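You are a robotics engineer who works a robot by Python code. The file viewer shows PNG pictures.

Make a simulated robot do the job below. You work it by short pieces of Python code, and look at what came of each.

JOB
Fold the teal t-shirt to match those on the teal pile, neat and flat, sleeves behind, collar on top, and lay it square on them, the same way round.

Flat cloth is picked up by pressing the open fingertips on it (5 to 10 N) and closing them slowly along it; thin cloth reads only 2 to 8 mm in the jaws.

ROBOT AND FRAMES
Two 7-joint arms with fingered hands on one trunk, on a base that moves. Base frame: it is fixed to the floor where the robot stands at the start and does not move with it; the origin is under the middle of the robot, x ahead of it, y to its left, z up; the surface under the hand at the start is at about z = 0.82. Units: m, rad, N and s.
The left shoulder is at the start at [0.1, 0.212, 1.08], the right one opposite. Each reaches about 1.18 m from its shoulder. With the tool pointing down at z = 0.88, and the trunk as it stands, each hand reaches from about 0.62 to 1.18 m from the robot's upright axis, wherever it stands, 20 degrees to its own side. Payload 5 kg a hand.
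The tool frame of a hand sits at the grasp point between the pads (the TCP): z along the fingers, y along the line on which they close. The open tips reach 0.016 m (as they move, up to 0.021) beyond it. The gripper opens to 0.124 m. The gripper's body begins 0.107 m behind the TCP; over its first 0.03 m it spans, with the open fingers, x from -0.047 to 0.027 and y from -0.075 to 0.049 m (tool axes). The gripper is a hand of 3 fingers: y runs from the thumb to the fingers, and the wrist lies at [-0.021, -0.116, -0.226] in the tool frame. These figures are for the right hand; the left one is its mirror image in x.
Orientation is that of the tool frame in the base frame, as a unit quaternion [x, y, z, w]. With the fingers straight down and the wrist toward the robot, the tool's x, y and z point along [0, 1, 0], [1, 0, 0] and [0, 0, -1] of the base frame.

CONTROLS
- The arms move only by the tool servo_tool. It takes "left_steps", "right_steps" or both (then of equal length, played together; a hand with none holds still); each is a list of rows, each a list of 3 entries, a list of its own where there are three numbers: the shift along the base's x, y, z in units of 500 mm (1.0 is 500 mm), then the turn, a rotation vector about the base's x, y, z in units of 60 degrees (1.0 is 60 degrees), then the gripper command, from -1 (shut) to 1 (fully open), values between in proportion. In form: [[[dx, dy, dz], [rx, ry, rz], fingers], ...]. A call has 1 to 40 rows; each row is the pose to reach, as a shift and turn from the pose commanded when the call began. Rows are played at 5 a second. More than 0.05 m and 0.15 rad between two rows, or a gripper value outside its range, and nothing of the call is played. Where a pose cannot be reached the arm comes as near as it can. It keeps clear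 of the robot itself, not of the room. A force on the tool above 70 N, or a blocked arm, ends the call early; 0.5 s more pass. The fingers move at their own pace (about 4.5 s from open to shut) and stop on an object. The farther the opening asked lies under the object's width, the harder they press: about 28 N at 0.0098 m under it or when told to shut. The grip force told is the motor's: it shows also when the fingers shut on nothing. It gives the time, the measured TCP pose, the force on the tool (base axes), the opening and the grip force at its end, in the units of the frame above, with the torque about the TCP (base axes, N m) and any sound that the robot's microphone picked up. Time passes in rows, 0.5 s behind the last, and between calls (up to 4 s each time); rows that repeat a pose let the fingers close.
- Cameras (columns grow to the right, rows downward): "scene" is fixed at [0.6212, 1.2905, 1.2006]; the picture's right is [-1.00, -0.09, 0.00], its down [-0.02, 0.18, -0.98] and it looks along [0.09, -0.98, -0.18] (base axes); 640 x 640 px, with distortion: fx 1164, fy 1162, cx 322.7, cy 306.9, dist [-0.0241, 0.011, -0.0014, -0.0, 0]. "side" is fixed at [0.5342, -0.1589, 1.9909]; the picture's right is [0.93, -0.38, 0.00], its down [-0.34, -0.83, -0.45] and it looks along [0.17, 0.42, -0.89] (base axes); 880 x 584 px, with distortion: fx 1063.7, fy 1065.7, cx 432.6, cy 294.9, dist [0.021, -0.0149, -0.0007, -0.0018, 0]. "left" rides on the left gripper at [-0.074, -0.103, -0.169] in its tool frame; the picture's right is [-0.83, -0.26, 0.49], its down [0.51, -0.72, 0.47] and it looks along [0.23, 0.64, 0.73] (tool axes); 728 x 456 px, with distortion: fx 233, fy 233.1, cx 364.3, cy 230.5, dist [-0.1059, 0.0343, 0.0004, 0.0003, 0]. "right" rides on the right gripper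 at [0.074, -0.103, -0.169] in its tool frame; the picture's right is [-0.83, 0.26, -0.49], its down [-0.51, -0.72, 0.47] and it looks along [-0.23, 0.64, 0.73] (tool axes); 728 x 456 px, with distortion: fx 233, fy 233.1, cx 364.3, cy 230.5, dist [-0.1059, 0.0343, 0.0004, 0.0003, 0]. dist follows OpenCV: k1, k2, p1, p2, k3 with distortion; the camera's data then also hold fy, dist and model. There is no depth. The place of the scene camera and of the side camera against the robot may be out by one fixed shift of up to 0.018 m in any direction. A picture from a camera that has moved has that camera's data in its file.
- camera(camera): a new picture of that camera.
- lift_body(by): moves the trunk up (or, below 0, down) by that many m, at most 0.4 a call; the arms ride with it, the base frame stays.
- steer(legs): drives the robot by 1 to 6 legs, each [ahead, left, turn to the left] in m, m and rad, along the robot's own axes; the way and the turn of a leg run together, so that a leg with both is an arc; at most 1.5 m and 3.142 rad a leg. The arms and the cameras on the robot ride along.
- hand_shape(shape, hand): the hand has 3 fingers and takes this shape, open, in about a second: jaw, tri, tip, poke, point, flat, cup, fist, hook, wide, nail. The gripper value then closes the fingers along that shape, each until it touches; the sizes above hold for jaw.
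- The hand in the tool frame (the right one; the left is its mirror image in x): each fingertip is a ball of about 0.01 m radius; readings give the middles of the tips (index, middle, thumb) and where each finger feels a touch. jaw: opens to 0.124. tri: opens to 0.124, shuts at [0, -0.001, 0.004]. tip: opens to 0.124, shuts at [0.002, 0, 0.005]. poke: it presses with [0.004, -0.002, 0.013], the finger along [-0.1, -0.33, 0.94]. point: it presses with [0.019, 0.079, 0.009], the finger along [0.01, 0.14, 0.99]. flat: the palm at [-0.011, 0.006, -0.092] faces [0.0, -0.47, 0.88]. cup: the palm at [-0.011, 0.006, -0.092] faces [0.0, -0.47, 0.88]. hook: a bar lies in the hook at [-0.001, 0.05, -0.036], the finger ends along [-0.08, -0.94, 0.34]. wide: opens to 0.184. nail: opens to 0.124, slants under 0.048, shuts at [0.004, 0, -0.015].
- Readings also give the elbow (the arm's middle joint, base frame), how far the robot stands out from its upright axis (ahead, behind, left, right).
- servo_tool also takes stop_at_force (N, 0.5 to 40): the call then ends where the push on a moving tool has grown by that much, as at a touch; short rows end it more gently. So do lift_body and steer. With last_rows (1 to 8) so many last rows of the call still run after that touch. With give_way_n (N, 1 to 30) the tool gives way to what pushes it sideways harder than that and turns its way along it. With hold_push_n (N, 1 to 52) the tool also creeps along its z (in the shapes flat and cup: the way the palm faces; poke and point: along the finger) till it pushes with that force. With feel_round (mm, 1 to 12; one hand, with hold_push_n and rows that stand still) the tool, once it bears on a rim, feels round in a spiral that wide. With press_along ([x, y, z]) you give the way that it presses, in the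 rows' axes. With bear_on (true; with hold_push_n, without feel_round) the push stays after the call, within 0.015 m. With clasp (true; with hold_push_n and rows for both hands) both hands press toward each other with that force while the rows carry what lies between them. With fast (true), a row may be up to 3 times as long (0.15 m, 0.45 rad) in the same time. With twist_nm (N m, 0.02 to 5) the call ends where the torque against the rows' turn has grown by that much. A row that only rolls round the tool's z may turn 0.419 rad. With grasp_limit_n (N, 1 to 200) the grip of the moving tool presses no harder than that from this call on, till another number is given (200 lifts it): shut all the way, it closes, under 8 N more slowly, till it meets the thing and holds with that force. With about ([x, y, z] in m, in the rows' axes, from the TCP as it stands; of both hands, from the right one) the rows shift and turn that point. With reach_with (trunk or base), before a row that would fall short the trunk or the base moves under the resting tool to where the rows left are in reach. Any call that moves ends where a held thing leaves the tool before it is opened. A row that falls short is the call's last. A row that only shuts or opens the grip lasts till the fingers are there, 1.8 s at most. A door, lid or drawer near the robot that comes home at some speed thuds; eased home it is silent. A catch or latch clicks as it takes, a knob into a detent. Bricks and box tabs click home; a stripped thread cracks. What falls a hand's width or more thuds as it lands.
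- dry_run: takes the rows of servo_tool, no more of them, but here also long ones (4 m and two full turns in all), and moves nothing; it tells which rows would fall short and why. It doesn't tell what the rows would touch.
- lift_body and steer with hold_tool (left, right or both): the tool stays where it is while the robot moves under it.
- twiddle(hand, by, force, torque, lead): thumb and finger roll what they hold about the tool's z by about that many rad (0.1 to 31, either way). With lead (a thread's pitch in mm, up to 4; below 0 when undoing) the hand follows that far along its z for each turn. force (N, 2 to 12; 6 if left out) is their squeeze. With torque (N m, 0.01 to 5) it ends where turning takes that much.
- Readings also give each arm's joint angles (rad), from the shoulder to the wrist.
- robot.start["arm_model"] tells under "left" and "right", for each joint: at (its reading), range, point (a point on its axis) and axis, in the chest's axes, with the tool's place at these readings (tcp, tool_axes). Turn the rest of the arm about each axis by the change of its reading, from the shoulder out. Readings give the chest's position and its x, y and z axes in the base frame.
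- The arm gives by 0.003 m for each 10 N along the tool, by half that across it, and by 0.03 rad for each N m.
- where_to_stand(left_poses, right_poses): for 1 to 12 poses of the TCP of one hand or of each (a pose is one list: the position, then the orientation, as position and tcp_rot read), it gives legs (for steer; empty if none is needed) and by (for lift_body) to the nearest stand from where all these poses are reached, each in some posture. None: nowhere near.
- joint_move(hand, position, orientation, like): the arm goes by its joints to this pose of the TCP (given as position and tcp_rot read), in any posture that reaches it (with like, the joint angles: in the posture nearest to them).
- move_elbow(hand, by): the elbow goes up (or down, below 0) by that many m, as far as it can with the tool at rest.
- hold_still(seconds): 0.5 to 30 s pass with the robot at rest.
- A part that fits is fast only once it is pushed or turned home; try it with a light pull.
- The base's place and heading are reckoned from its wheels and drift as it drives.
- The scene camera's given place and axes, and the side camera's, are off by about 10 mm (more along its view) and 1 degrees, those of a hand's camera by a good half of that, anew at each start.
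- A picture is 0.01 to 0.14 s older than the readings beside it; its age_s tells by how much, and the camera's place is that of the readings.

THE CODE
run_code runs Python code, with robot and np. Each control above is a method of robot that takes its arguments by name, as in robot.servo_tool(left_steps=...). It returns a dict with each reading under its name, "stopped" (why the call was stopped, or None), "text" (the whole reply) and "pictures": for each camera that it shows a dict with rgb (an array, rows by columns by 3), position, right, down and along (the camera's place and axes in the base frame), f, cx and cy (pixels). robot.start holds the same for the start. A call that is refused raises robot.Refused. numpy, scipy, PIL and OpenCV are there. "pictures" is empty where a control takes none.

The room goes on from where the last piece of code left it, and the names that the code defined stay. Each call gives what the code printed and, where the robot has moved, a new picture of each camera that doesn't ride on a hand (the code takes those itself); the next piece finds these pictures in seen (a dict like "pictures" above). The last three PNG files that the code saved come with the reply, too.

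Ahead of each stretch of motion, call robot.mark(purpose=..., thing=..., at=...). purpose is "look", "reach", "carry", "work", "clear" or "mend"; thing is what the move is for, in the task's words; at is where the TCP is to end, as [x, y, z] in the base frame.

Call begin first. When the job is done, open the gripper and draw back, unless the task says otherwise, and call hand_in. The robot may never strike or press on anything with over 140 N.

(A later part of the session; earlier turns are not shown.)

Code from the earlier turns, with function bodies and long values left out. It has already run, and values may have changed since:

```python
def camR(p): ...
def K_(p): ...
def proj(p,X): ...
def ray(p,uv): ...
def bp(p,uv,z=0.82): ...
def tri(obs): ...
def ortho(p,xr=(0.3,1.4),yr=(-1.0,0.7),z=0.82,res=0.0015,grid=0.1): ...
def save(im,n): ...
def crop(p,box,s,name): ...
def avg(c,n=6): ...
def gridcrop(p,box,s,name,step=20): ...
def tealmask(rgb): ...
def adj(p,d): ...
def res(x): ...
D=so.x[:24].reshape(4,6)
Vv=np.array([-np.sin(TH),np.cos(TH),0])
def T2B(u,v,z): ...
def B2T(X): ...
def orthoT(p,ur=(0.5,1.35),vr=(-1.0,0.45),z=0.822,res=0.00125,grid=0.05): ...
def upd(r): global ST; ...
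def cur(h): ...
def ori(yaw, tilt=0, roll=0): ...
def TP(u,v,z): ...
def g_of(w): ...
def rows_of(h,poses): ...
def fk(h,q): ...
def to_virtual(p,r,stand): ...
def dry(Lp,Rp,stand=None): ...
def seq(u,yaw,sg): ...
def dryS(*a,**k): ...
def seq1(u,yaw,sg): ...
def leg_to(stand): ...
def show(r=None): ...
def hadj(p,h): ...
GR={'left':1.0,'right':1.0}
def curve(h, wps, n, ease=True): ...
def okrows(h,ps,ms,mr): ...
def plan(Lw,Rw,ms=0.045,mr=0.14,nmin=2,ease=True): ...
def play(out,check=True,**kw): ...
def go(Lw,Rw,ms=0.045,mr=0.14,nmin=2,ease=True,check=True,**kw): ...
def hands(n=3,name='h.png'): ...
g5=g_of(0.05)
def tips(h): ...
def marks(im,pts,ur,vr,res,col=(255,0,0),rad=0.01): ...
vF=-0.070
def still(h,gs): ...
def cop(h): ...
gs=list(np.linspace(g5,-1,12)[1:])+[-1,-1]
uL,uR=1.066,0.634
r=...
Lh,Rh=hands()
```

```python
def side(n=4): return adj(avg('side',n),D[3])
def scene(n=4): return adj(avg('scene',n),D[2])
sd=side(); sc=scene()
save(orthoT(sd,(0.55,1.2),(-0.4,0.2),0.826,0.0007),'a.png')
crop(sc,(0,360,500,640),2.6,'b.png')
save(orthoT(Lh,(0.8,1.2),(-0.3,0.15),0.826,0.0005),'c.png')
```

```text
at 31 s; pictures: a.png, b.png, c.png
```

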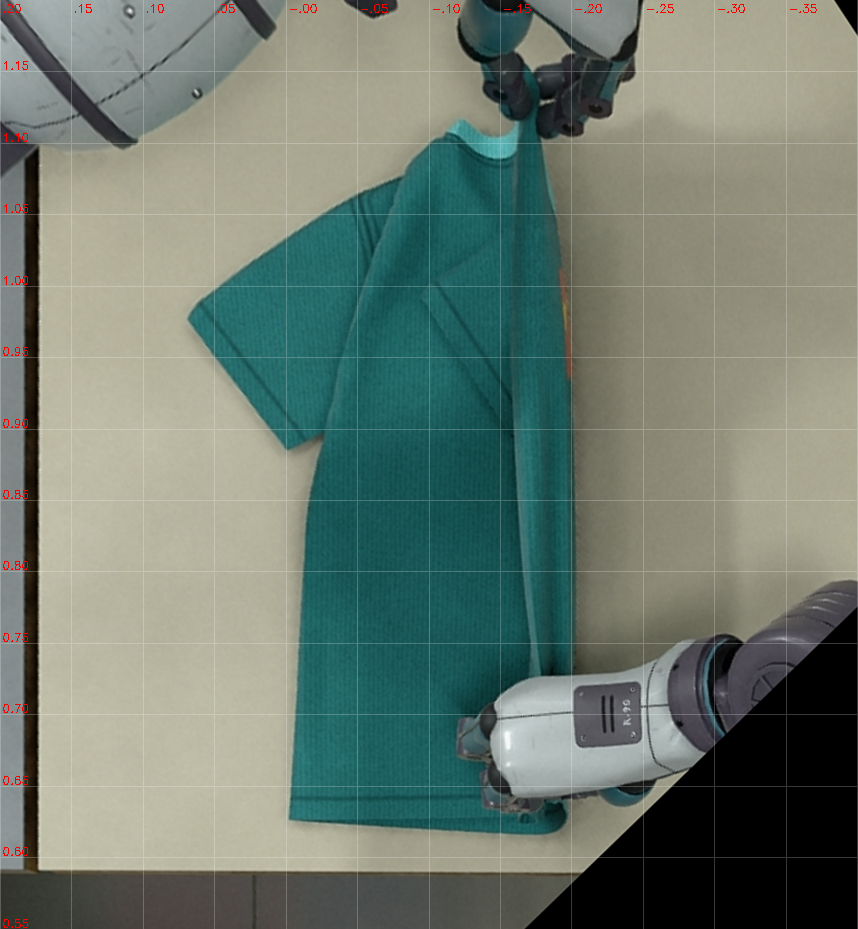

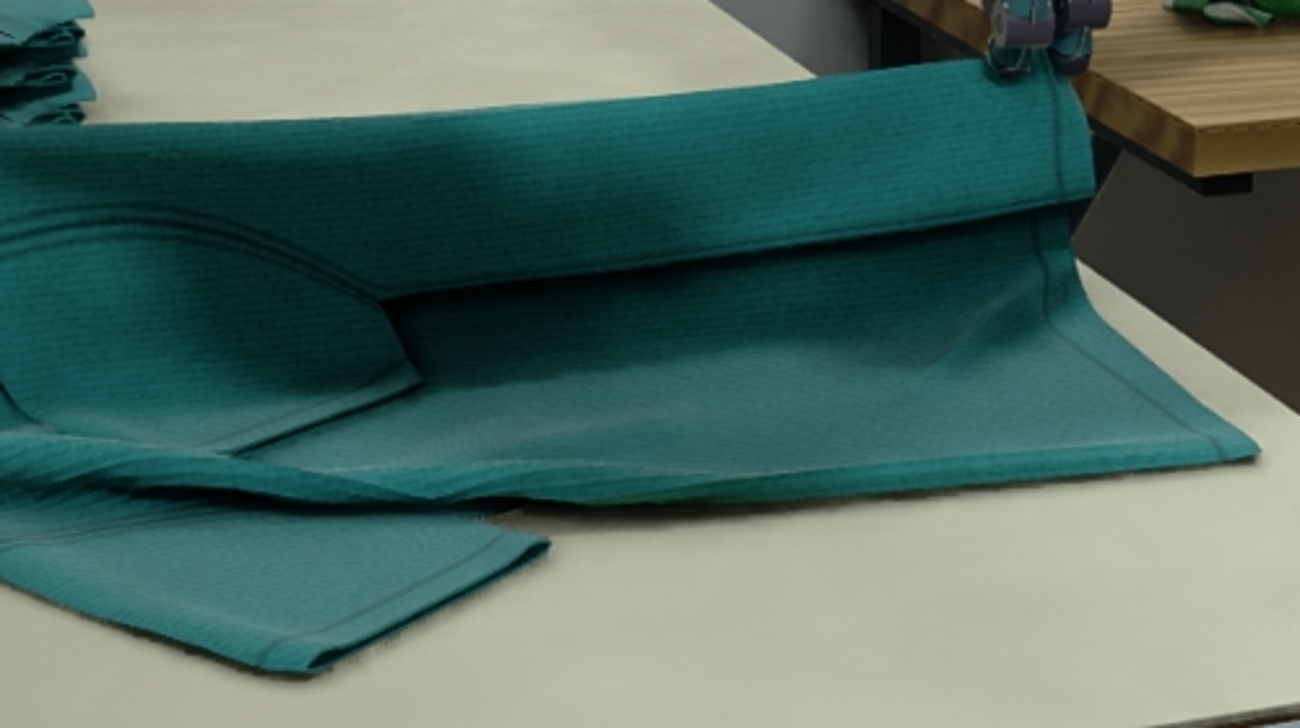

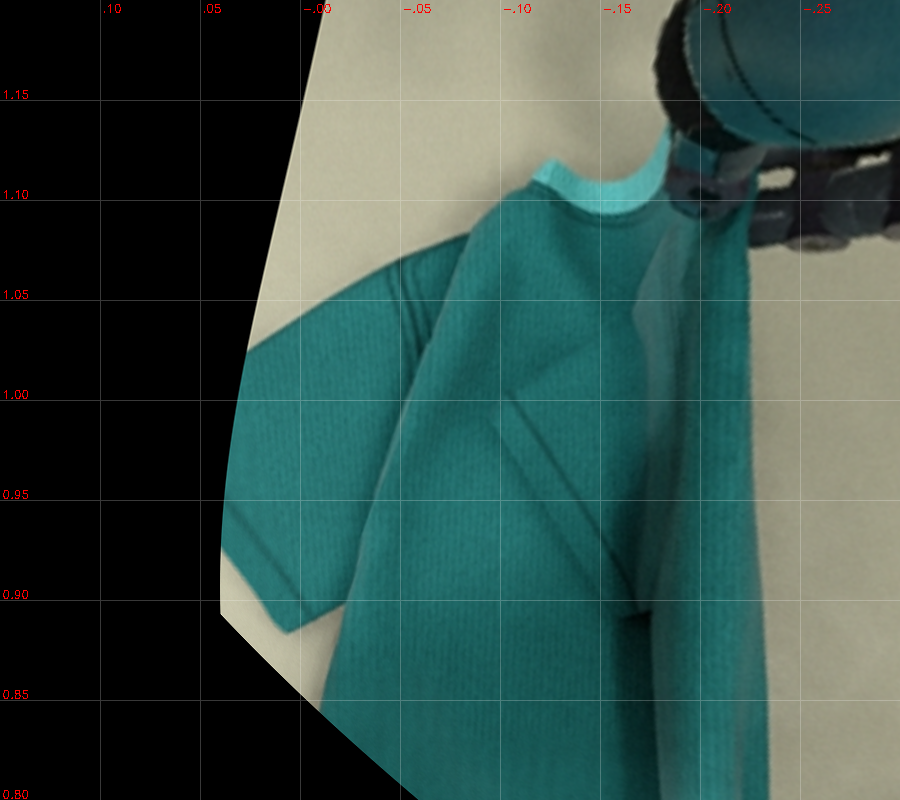

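```python
r=upd(robot.move_elbow(hand='right',by=0.14)); show(r)
r=go([(0.6,TP(uL,-0.285,0.872),ori(-90,-30),-1),(1,TP(uL,-0.335,0.852),ori(-90,-34),-1)],
     [(0.6,TP(uR,-0.285,0.869),ori(90,28),-1),(1,TP(uR,-0.335,0.849),ori(90,32),-1)],ms=0.02)
Lh,Rh=hands(); sd=side(); sc=scene()
save(orthoT(sd,(0.55,1.2),(-0.45,0.15),0.826,0.0007),'a.png')
```

```text
left T [ 1.066  -0.2008  0.935 ] F [-0.1 -0.2 -0.7] w 0.0076 gf 28.1 elbow [0.8254 0.1831 1.13  ]
right T [ 0.6334 -0.2002  0.9321] F [ 0.3 -0.   0.1] w 0.0058 gf 28.1 elbow [ 0.2906 -0.626   1.17  ]
rows 12
left T [ 1.0664 -0.3339  0.8519] F [-0.1  0.2 -0.2] w 0.0076 gf 27.7 elbow [ 0.811  -0.0168  1.1049]
right T [ 0.6343 -0.3353  0.8494] F [0.  0.3 0.3] w 0.0056 gf 28.1 elbow [ 0.2232 -0.6512  0.9798]
at 36 s; pictures: scene, side, h.png, a.png
```

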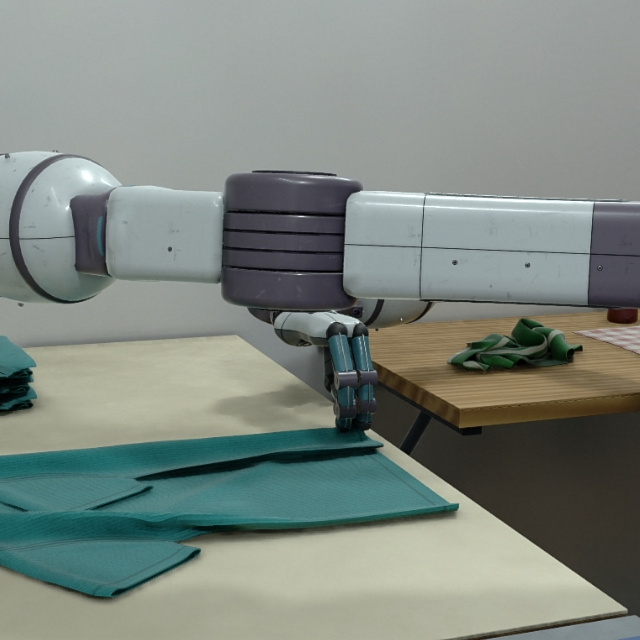

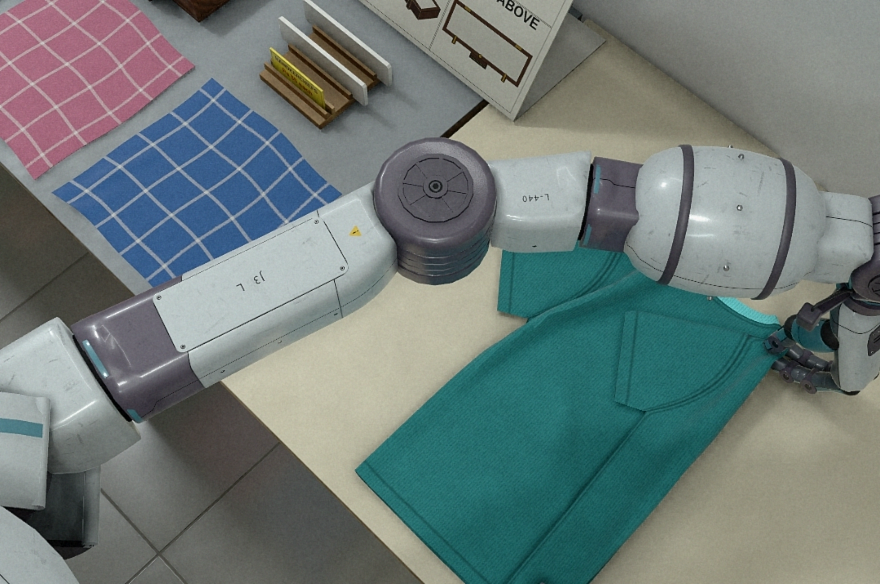

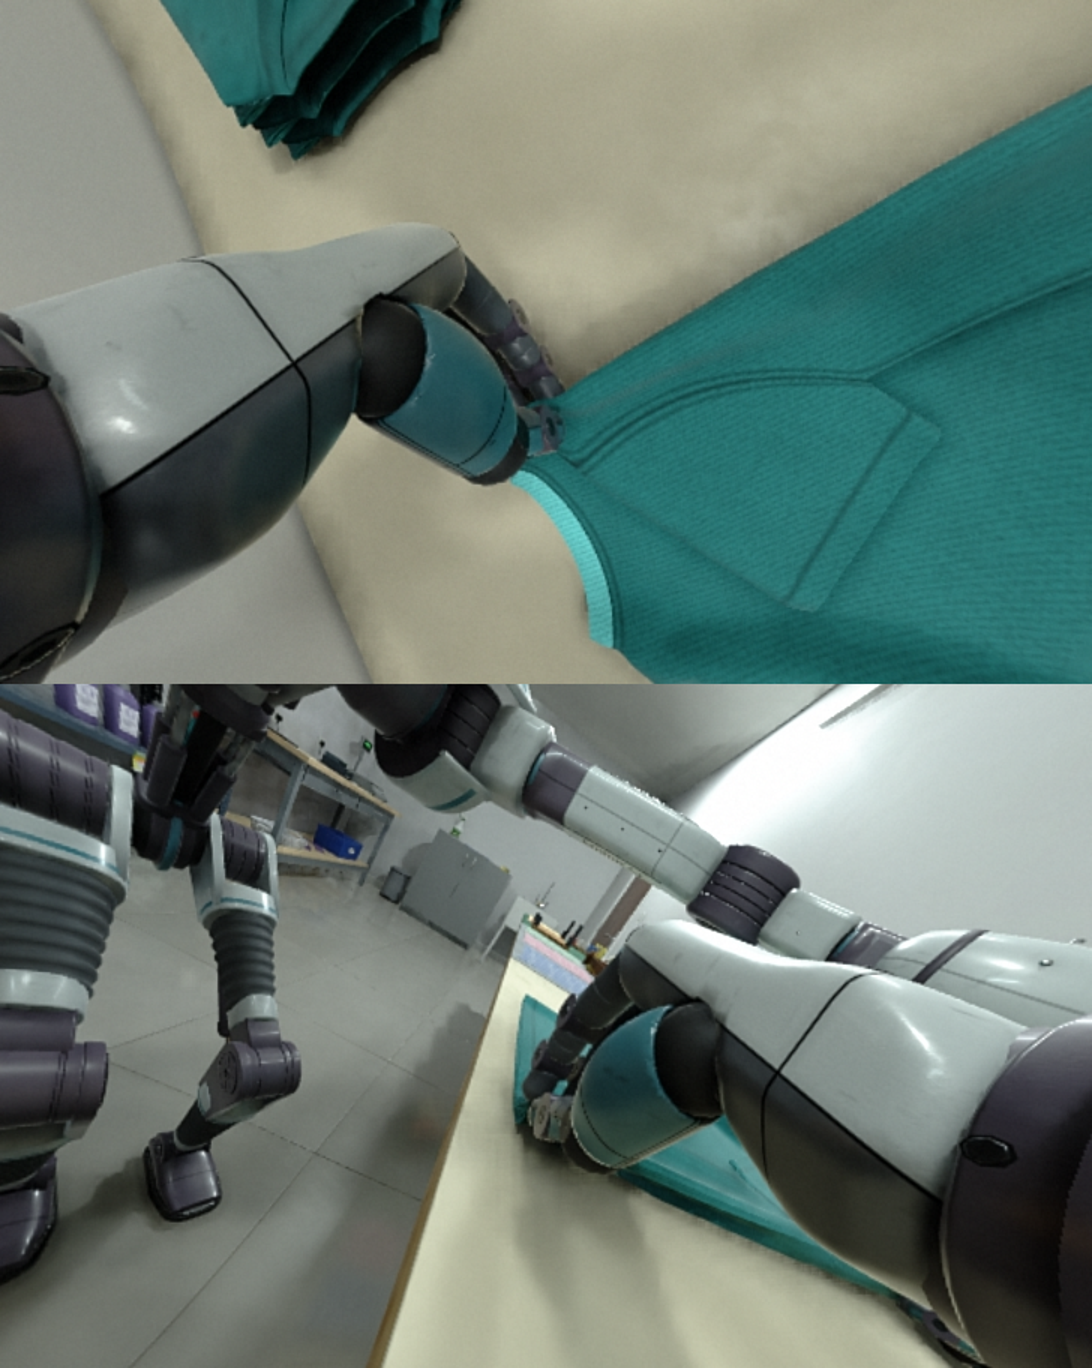

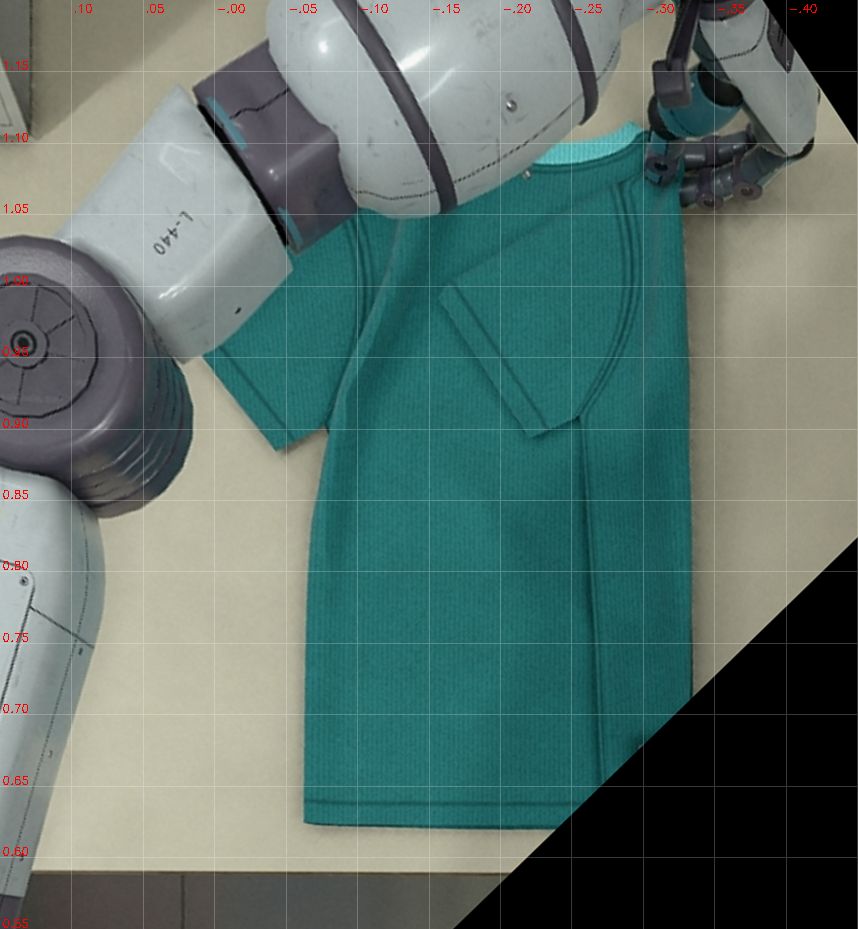

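```python
g25=g_of(0.026); g4=g_of(0.042)
robot.mark(purpose='clear',thing='teal t-shirt',at=TP(uL,-0.36,0.89).tolist())
r=upd(robot.servo_tool(left_steps=still('left',[g25]),right_steps=still('right',[g25]))); GR['left']=GR['right']=g25; show(r)
r=go([(0.5,TP(uL,-0.358,0.864),ori(-90,-34),g25),(1,TP(uL,-0.362,0.905),ori(-90,-27),g25)],
     [(0.5,TP(uR,-0.358,0.862),ori(90,32),g25),(1,TP(uR,-0.362,0.903),ori(90,25),g25)],ms=0.02)
robot.mark(purpose='reach',thing='teal t-shirt',at=TP(0.985,0.0,0.90).tolist())
r=go([(0.45,TP(1.03,-0.21,0.95),ori(-90,-12),g4),(1,TP(0.985,-0.005,0.91),ori(-90,-1.5),g4)],
     [(0.45,TP(0.638,-0.25,0.94),ori(90,10),g4),(1,TP(0.645,-0.095,0.89),ori(90,0),g4)],ms=0.042)
Lh,Rh=hands(); sd=side(); sc=scene()
save(orthoT(sd,(0.55,1.2),(-0.45,0.15),0.826,0.0007),'a.png')
```

```text
left T [ 1.0662 -0.334   0.8551] F [0.5 2.  5.4] w 0.0257 gf 0.0 elbow [ 0.8118 -0.0151  1.1071]
right T [ 0.6334 -0.335   0.8505] F [ 0.8 -0.   3.3] w 0.0279 gf 0.0 elbow [ 0.2229 -0.651   0.979 ]
rows 5
left T [ 1.0653 -0.363   0.9018] F [ 0.5 -0.  -0.3] w 0.0257 gf 0.0 elbow [ 0.8084 -0.02    1.127 ]
right T [ 0.6347 -0.3623  0.9015] F [-0.   0.4  0.1] w 0.0265 gf 0.1 elbow [ 0.2239 -0.6593  1.027 ]
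rows 12
left T [ 0.9851 -0.0052  0.9105] F [ 0.1 -0.4 -0.3] w 0.0398 gf 0.0 elbow [0.7151 0.4334 1.0869]
right T [ 0.645  -0.0952  0.8905] F [ 0.2 -0.1  0.6] w 0.0407 gf 0.1 elbow [ 0.3944 -0.56    1.149 ]
at 42 s; pictures: scene, side, h.png, a.png
```

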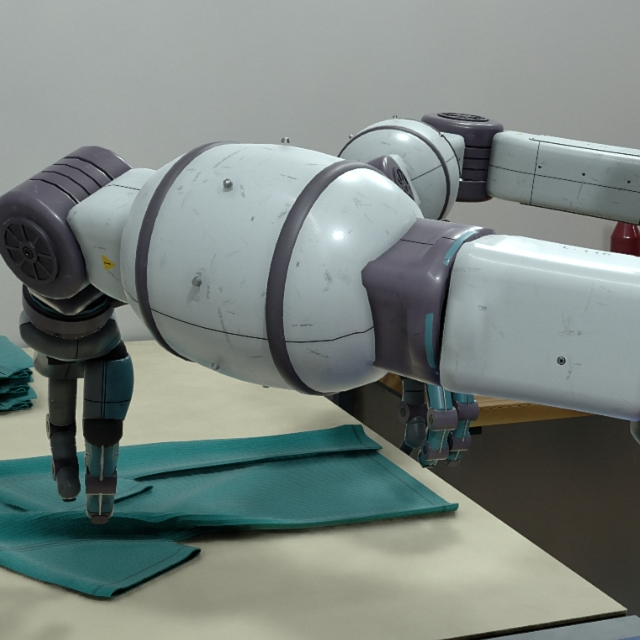

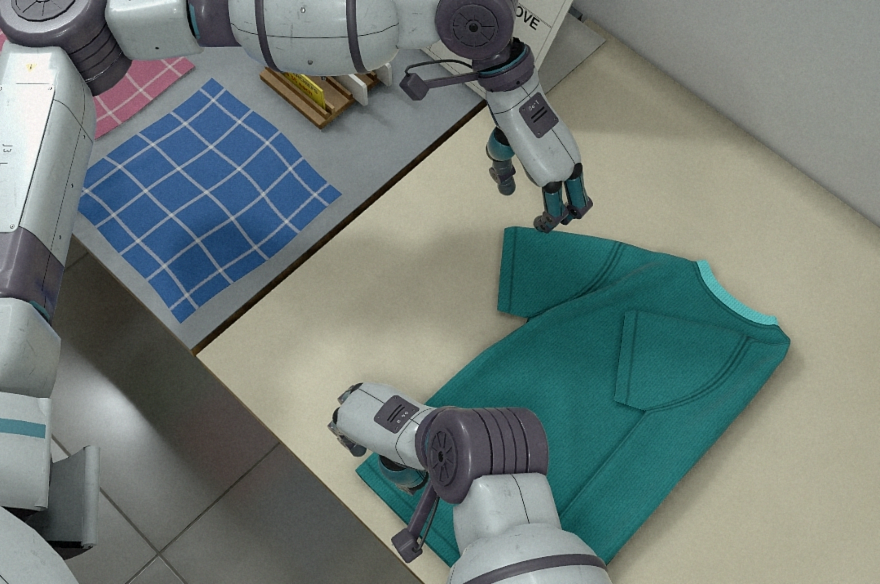

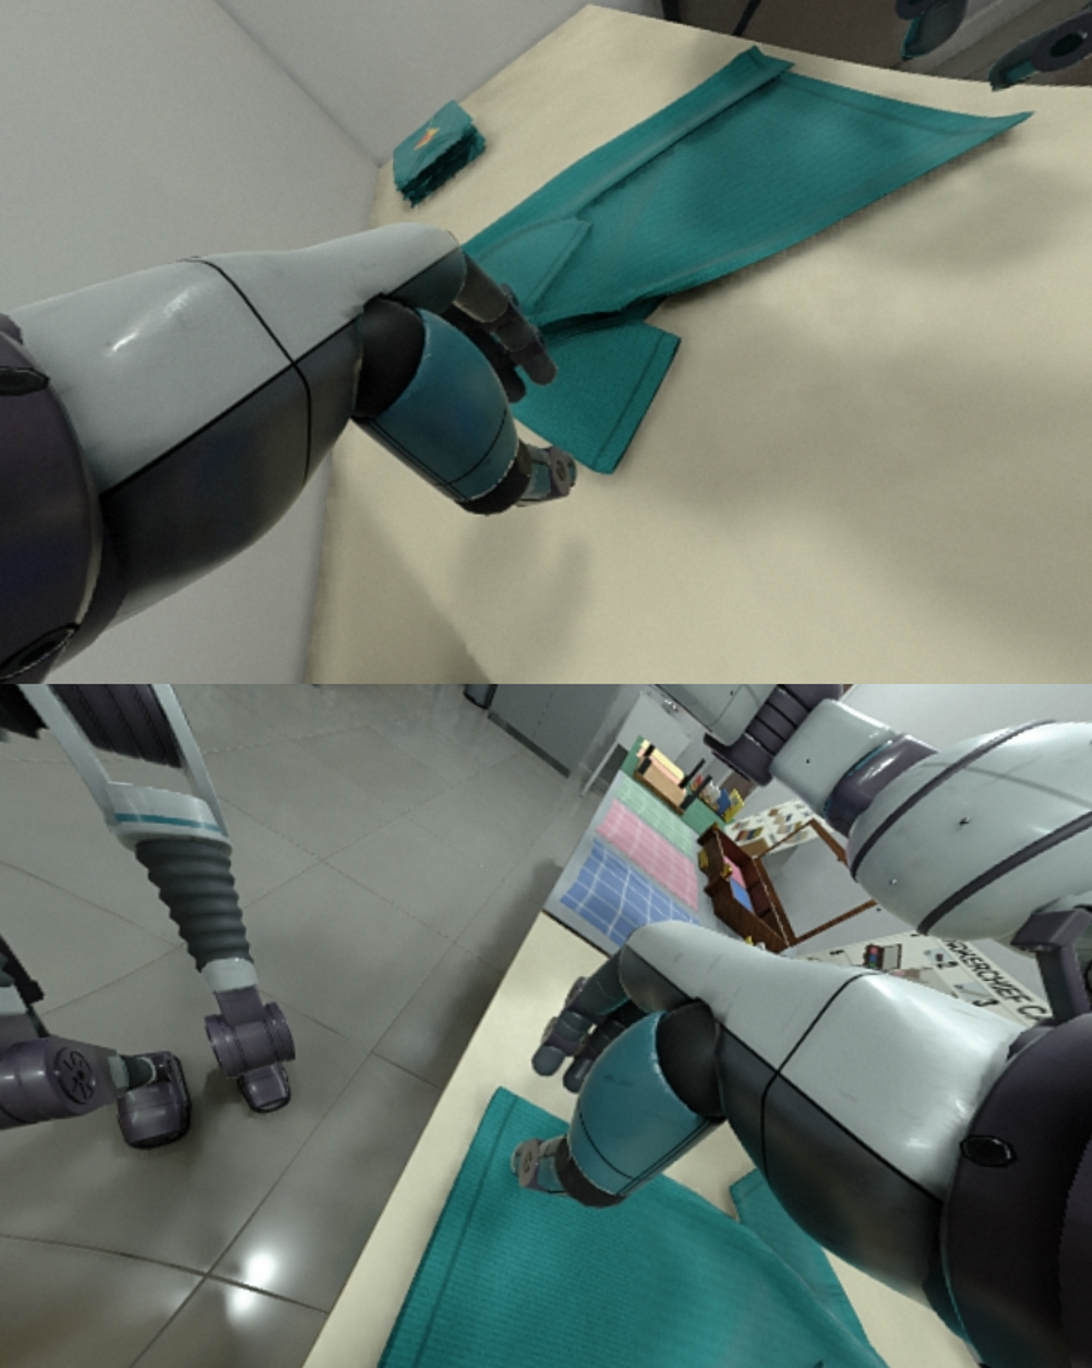

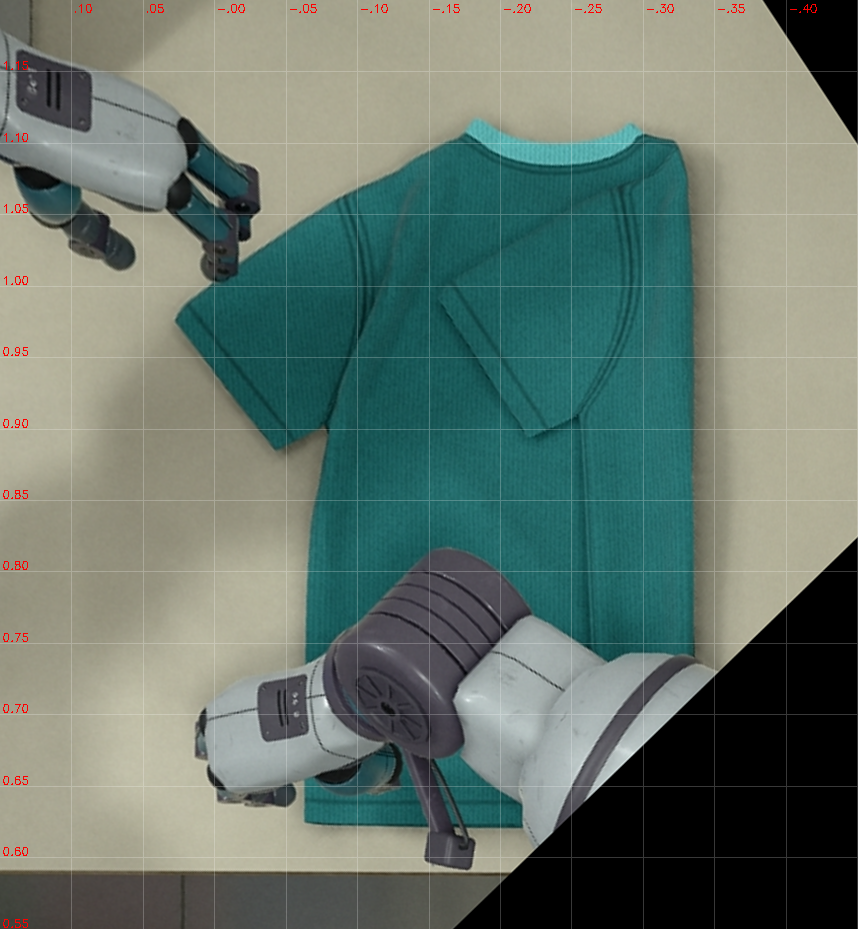

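```python
ur,vr=(0.84,1.12),(-0.22,0.10)
a=marks(orthoT(Lh,ur,vr,0.827,0.0005),tips('left'),ur,vr,0.0005)
ur,vr=(0.55,0.83),(-0.33,0.0)
b=marks(orthoT(Rh,ur,vr,0.824,0.0005),tips('right'),ur,vr,0.0005)
save(np.hstack([a,b]),'h.png')
```

```text
Traceback (most recent call last):
  File "code23", line 6, in <module>
    save(np.hstack([a,b]),'h.png')
         ~~~~~~~~~^^^^^^^
ValueError: all the input array dimensions except for the concatenation axis must match exactly, but along dimension 0, the array at index 0 has size 561 and the array at index 1 has size 560
at 42 s; pictures: none, as the robot has not moved
```

```python
def hs(*ims):
    n=min(i.shape[0] for i in ims); return np.hstack([i[:n] for i in ims])
save(hs(a,b),'h.png')
```

```text
at 42 s; pictures: h.png
```

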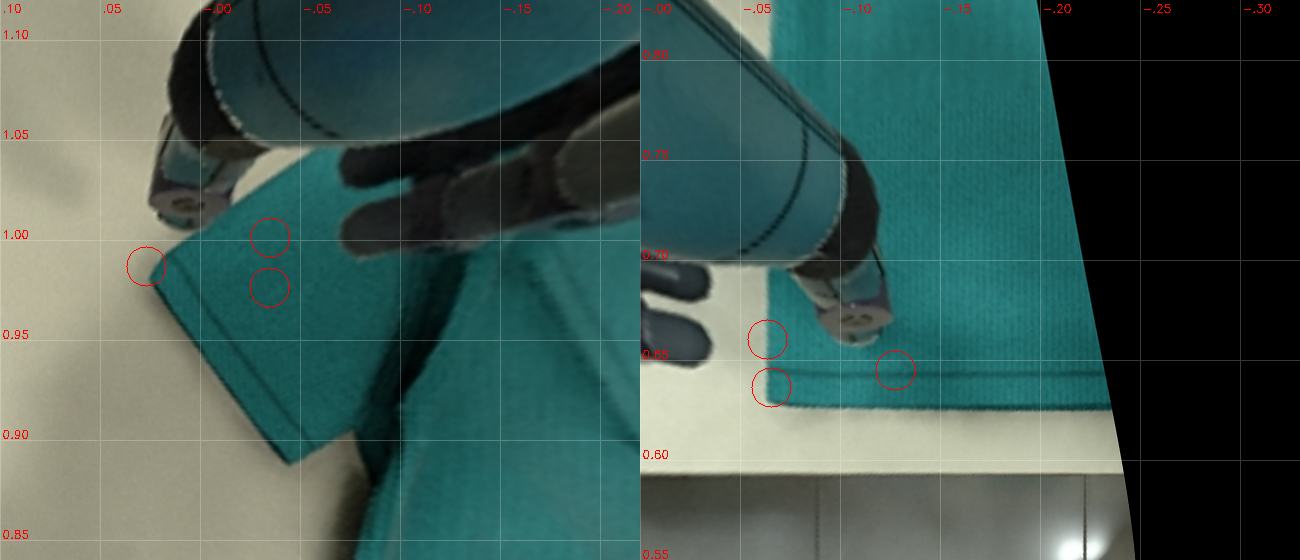

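```python
g36=g_of(0.037)
robot.mark(purpose='reach',thing='teal t-shirt',at=TP(0.98,-0.019,0.843).tolist())
r=go([(1,TP(0.980,-0.019,0.846),ori(-90,-1.2),g4)],[(1,TP(0.646,-0.095,0.842),ori(90,0.3),g36)],ms=0.02,check=False)
r=upd(robot.servo_tool(left_steps=still('left',[g4]*6),right_steps=still('right',[g36]*6),hold_push_n=8,bear_on=True)); show(r); print(cop('left'),cop('right'))
Lh,Rh=hands()
```

```text
rows 4
left T [ 0.9807 -0.0184  0.846 ] F [-0.1 -0.2 -0.3] w 0.0398 gf 0.0 elbow [0.7176 0.4313 1.0779]
right T [ 0.6455 -0.0943  0.8417] F [-0.1  0.   0.1] w 0.0373 gf 0.0 elbow [ 0.4    -0.5595  1.1201]
left T [ 0.9799 -0.0185  0.8398] F [1.3 0.6 9.9] w 0.041 gf 0.0 elbow [0.7161 0.433  1.0769]
right T [ 0.6453 -0.0938  0.8388] F [-0.4  0.2  6.5] w 0.0391 gf 5.4 elbow [ 0.4014 -0.5589  1.1191]
[-0.0001  0.0309] [-0.0155 -0.024 ]
at 45 s; pictures: scene, side, h.png
```

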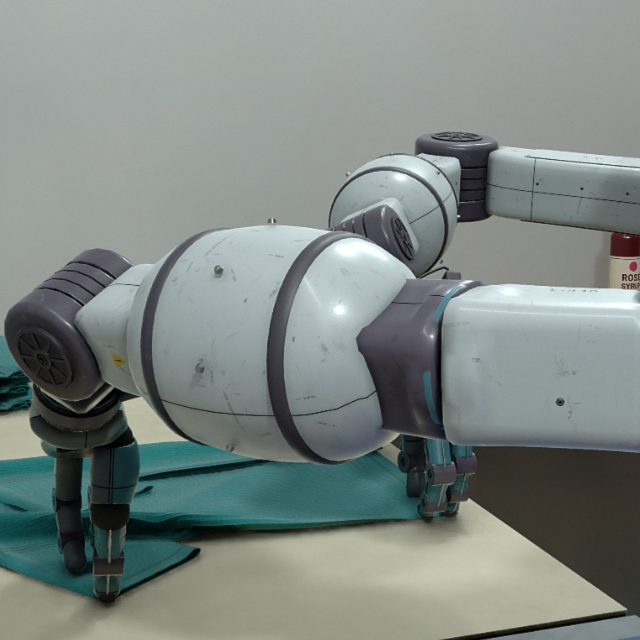

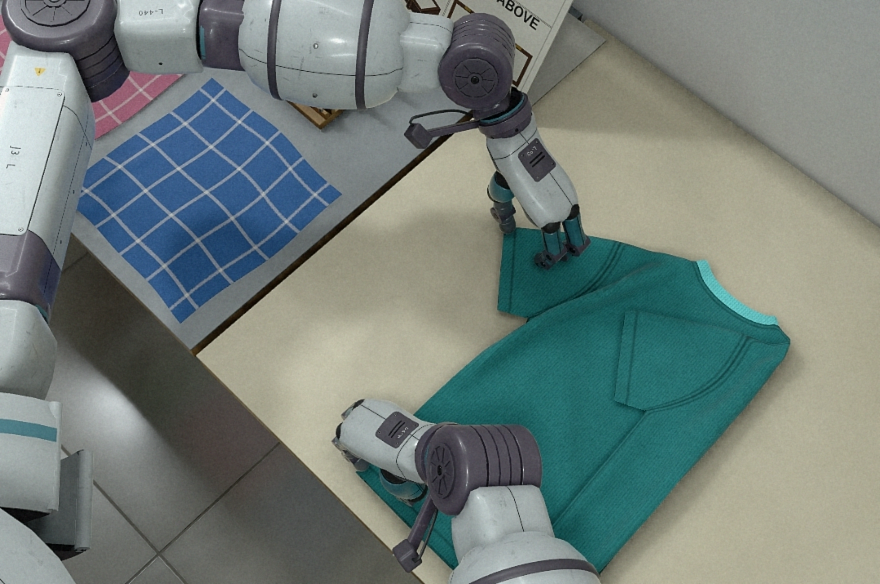

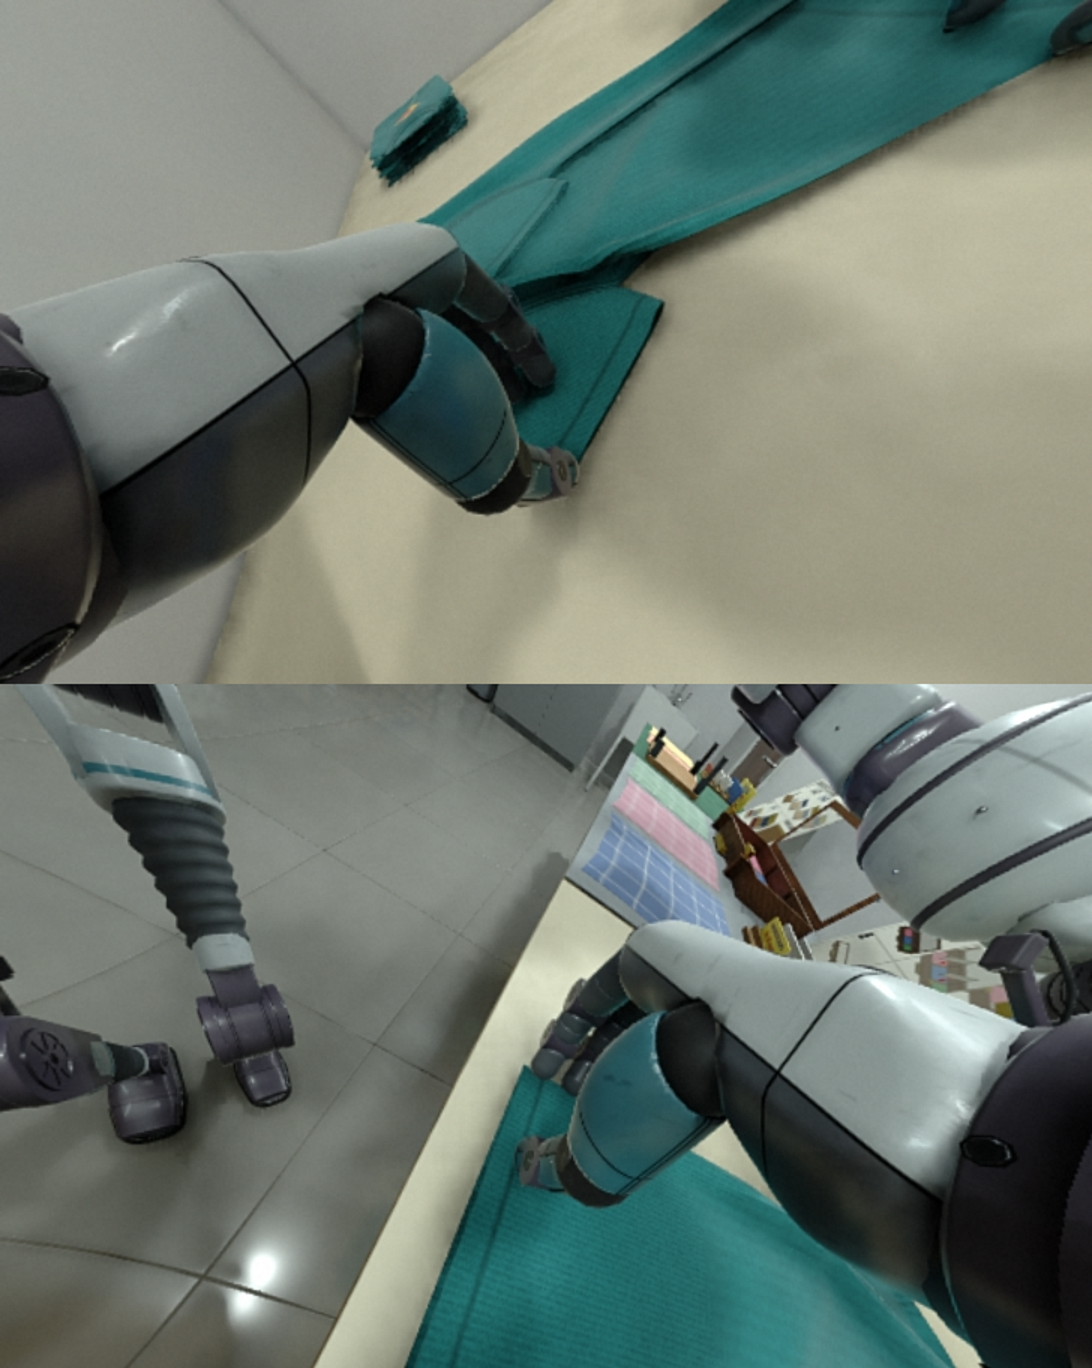

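```python
robot.mark(purpose='work',thing='teal t-shirt',at=TP(0.98,-0.019,0.84).tolist())
rvL=(ori(-90,0.3)*ori(-90,-1.2).inv()).as_rotvec()/np.radians(60)
rvR=(ori(90,-0.9)*ori(90,0.3).inv()).as_rotvec()/np.radians(60)
fs=[0,0]+list(np.linspace(0,1,10)[1:])+[1,1]
Ls=[[[0,0,0],(rvL*min(1,(i+1)/2)).tolist(),float(g4+(-1-g4)*f)] for i,f in enumerate(fs)]
Rs=[[(Vv*(-0.012*f)/0.5).tolist(),(rvR*min(1,(i+1)/2)).tolist(),float(g36+(-1-g36)*f)] for i,f in enumerate(fs)]
r=upd(robot.servo_tool(left_steps=Ls,right_steps=Rs,hold_push_n=8)); GR['left']=GR['right']=-1; show(r); print(r['left_fingertips'],r['right_fingertips'])
Lh,Rh=hands()
```

```text
left T [ 0.979 -0.018  0.839] F [-2.2  0.5 10. ] w 0.0049 gf 27.7 elbow [0.7145 0.4347 1.0762]
right T [ 0.6451 -0.105   0.8385] F [0.3 2.7 7.8] w 0.0063 gf 28.3 elbow [ 0.3961 -0.563   1.1179]
[[-0.0074, 0.0115, 0.0047], [0.0157, 0.0069, 0.002], [-0.0003, -0.0073, 0.0009]] [[0.0077, 0.013, 0.0051], [-0.0159, 0.0083, 0.0016], [0.0015, -0.0073, 0.0012]]
at 49 s; pictures: scene, side, h.png
```

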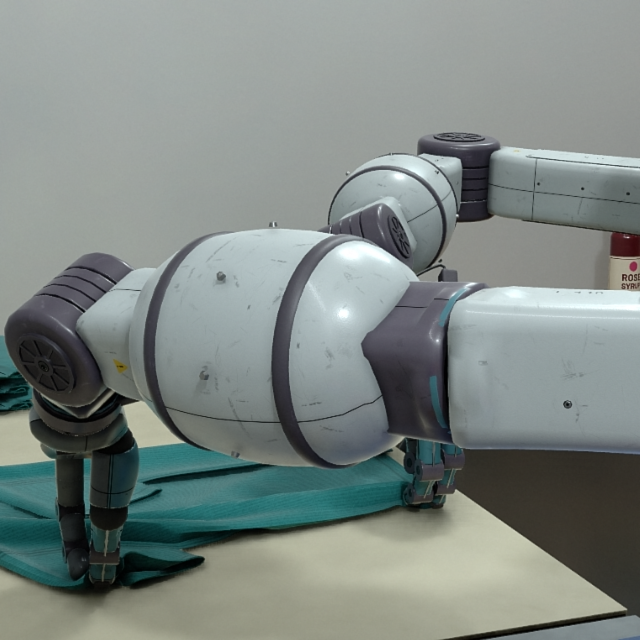

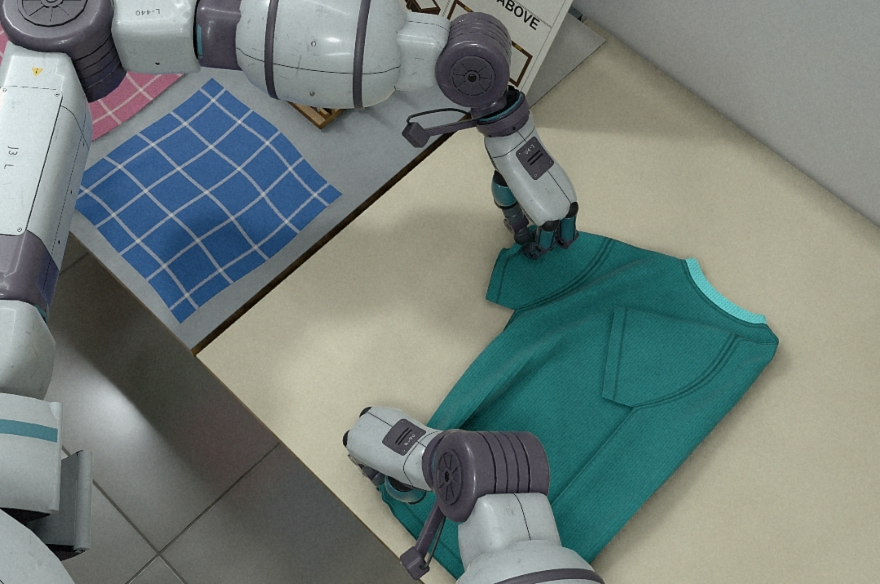

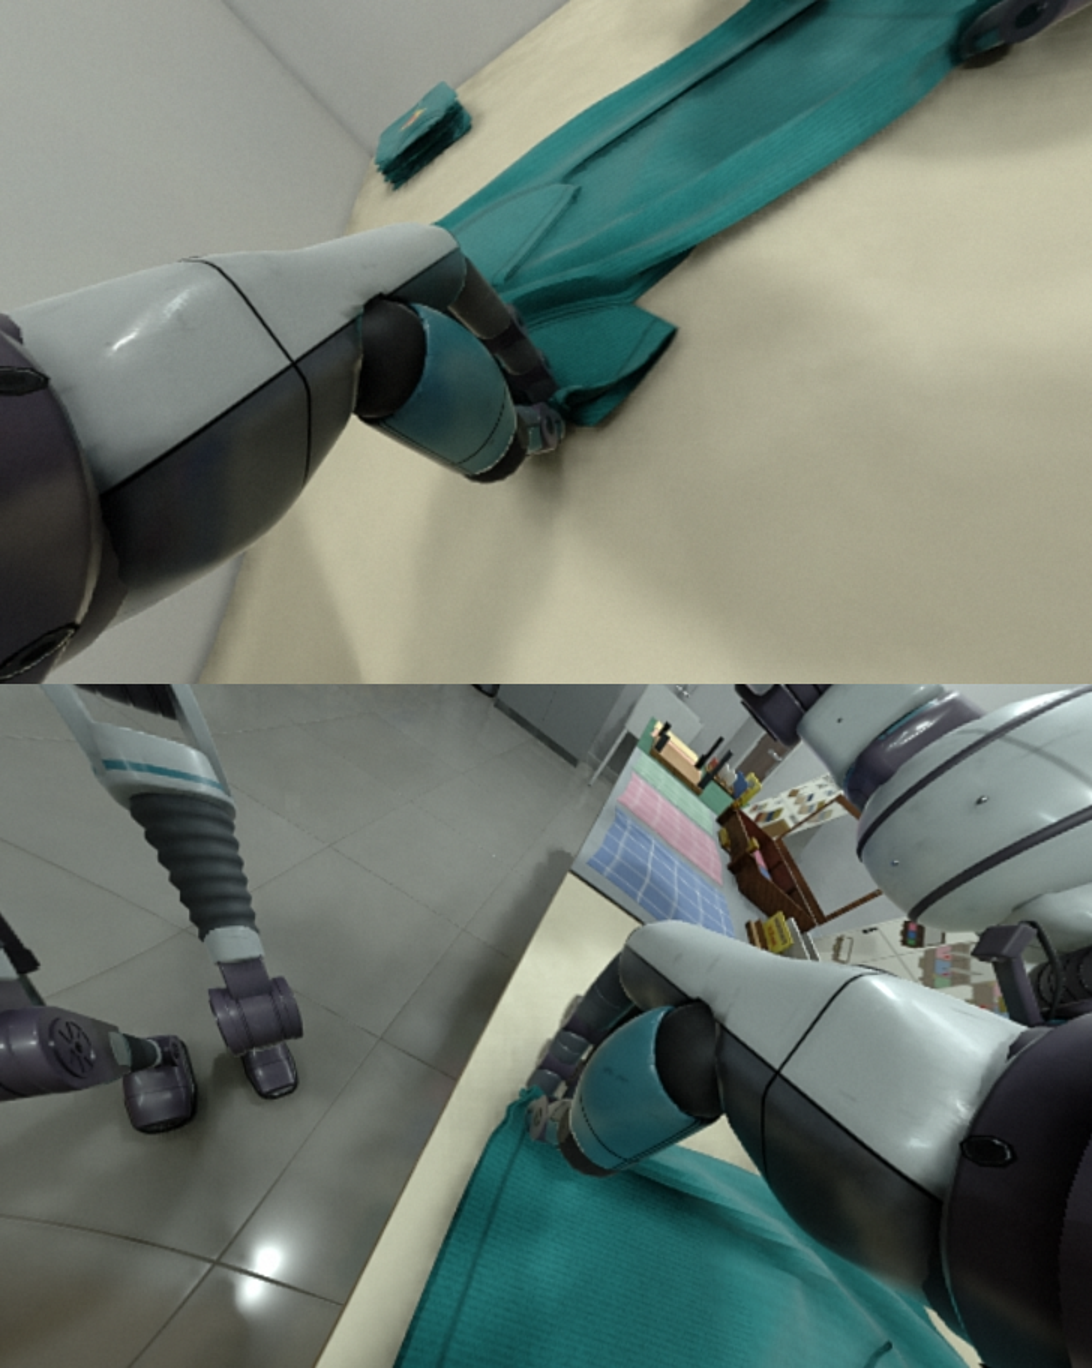

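```python
sd=side(); sc=scene()
save(orthoT(sd,(0.55,1.2),(-0.45,0.15),0.826,0.0007),'a.png')
crop(sc,(0,420,500,640),2.6,'b.png'); crop(Lh,(300,20,700,330),3.2,'c.png')
```

```text
at 49 s; pictures: a.png, b.png, c.png
```

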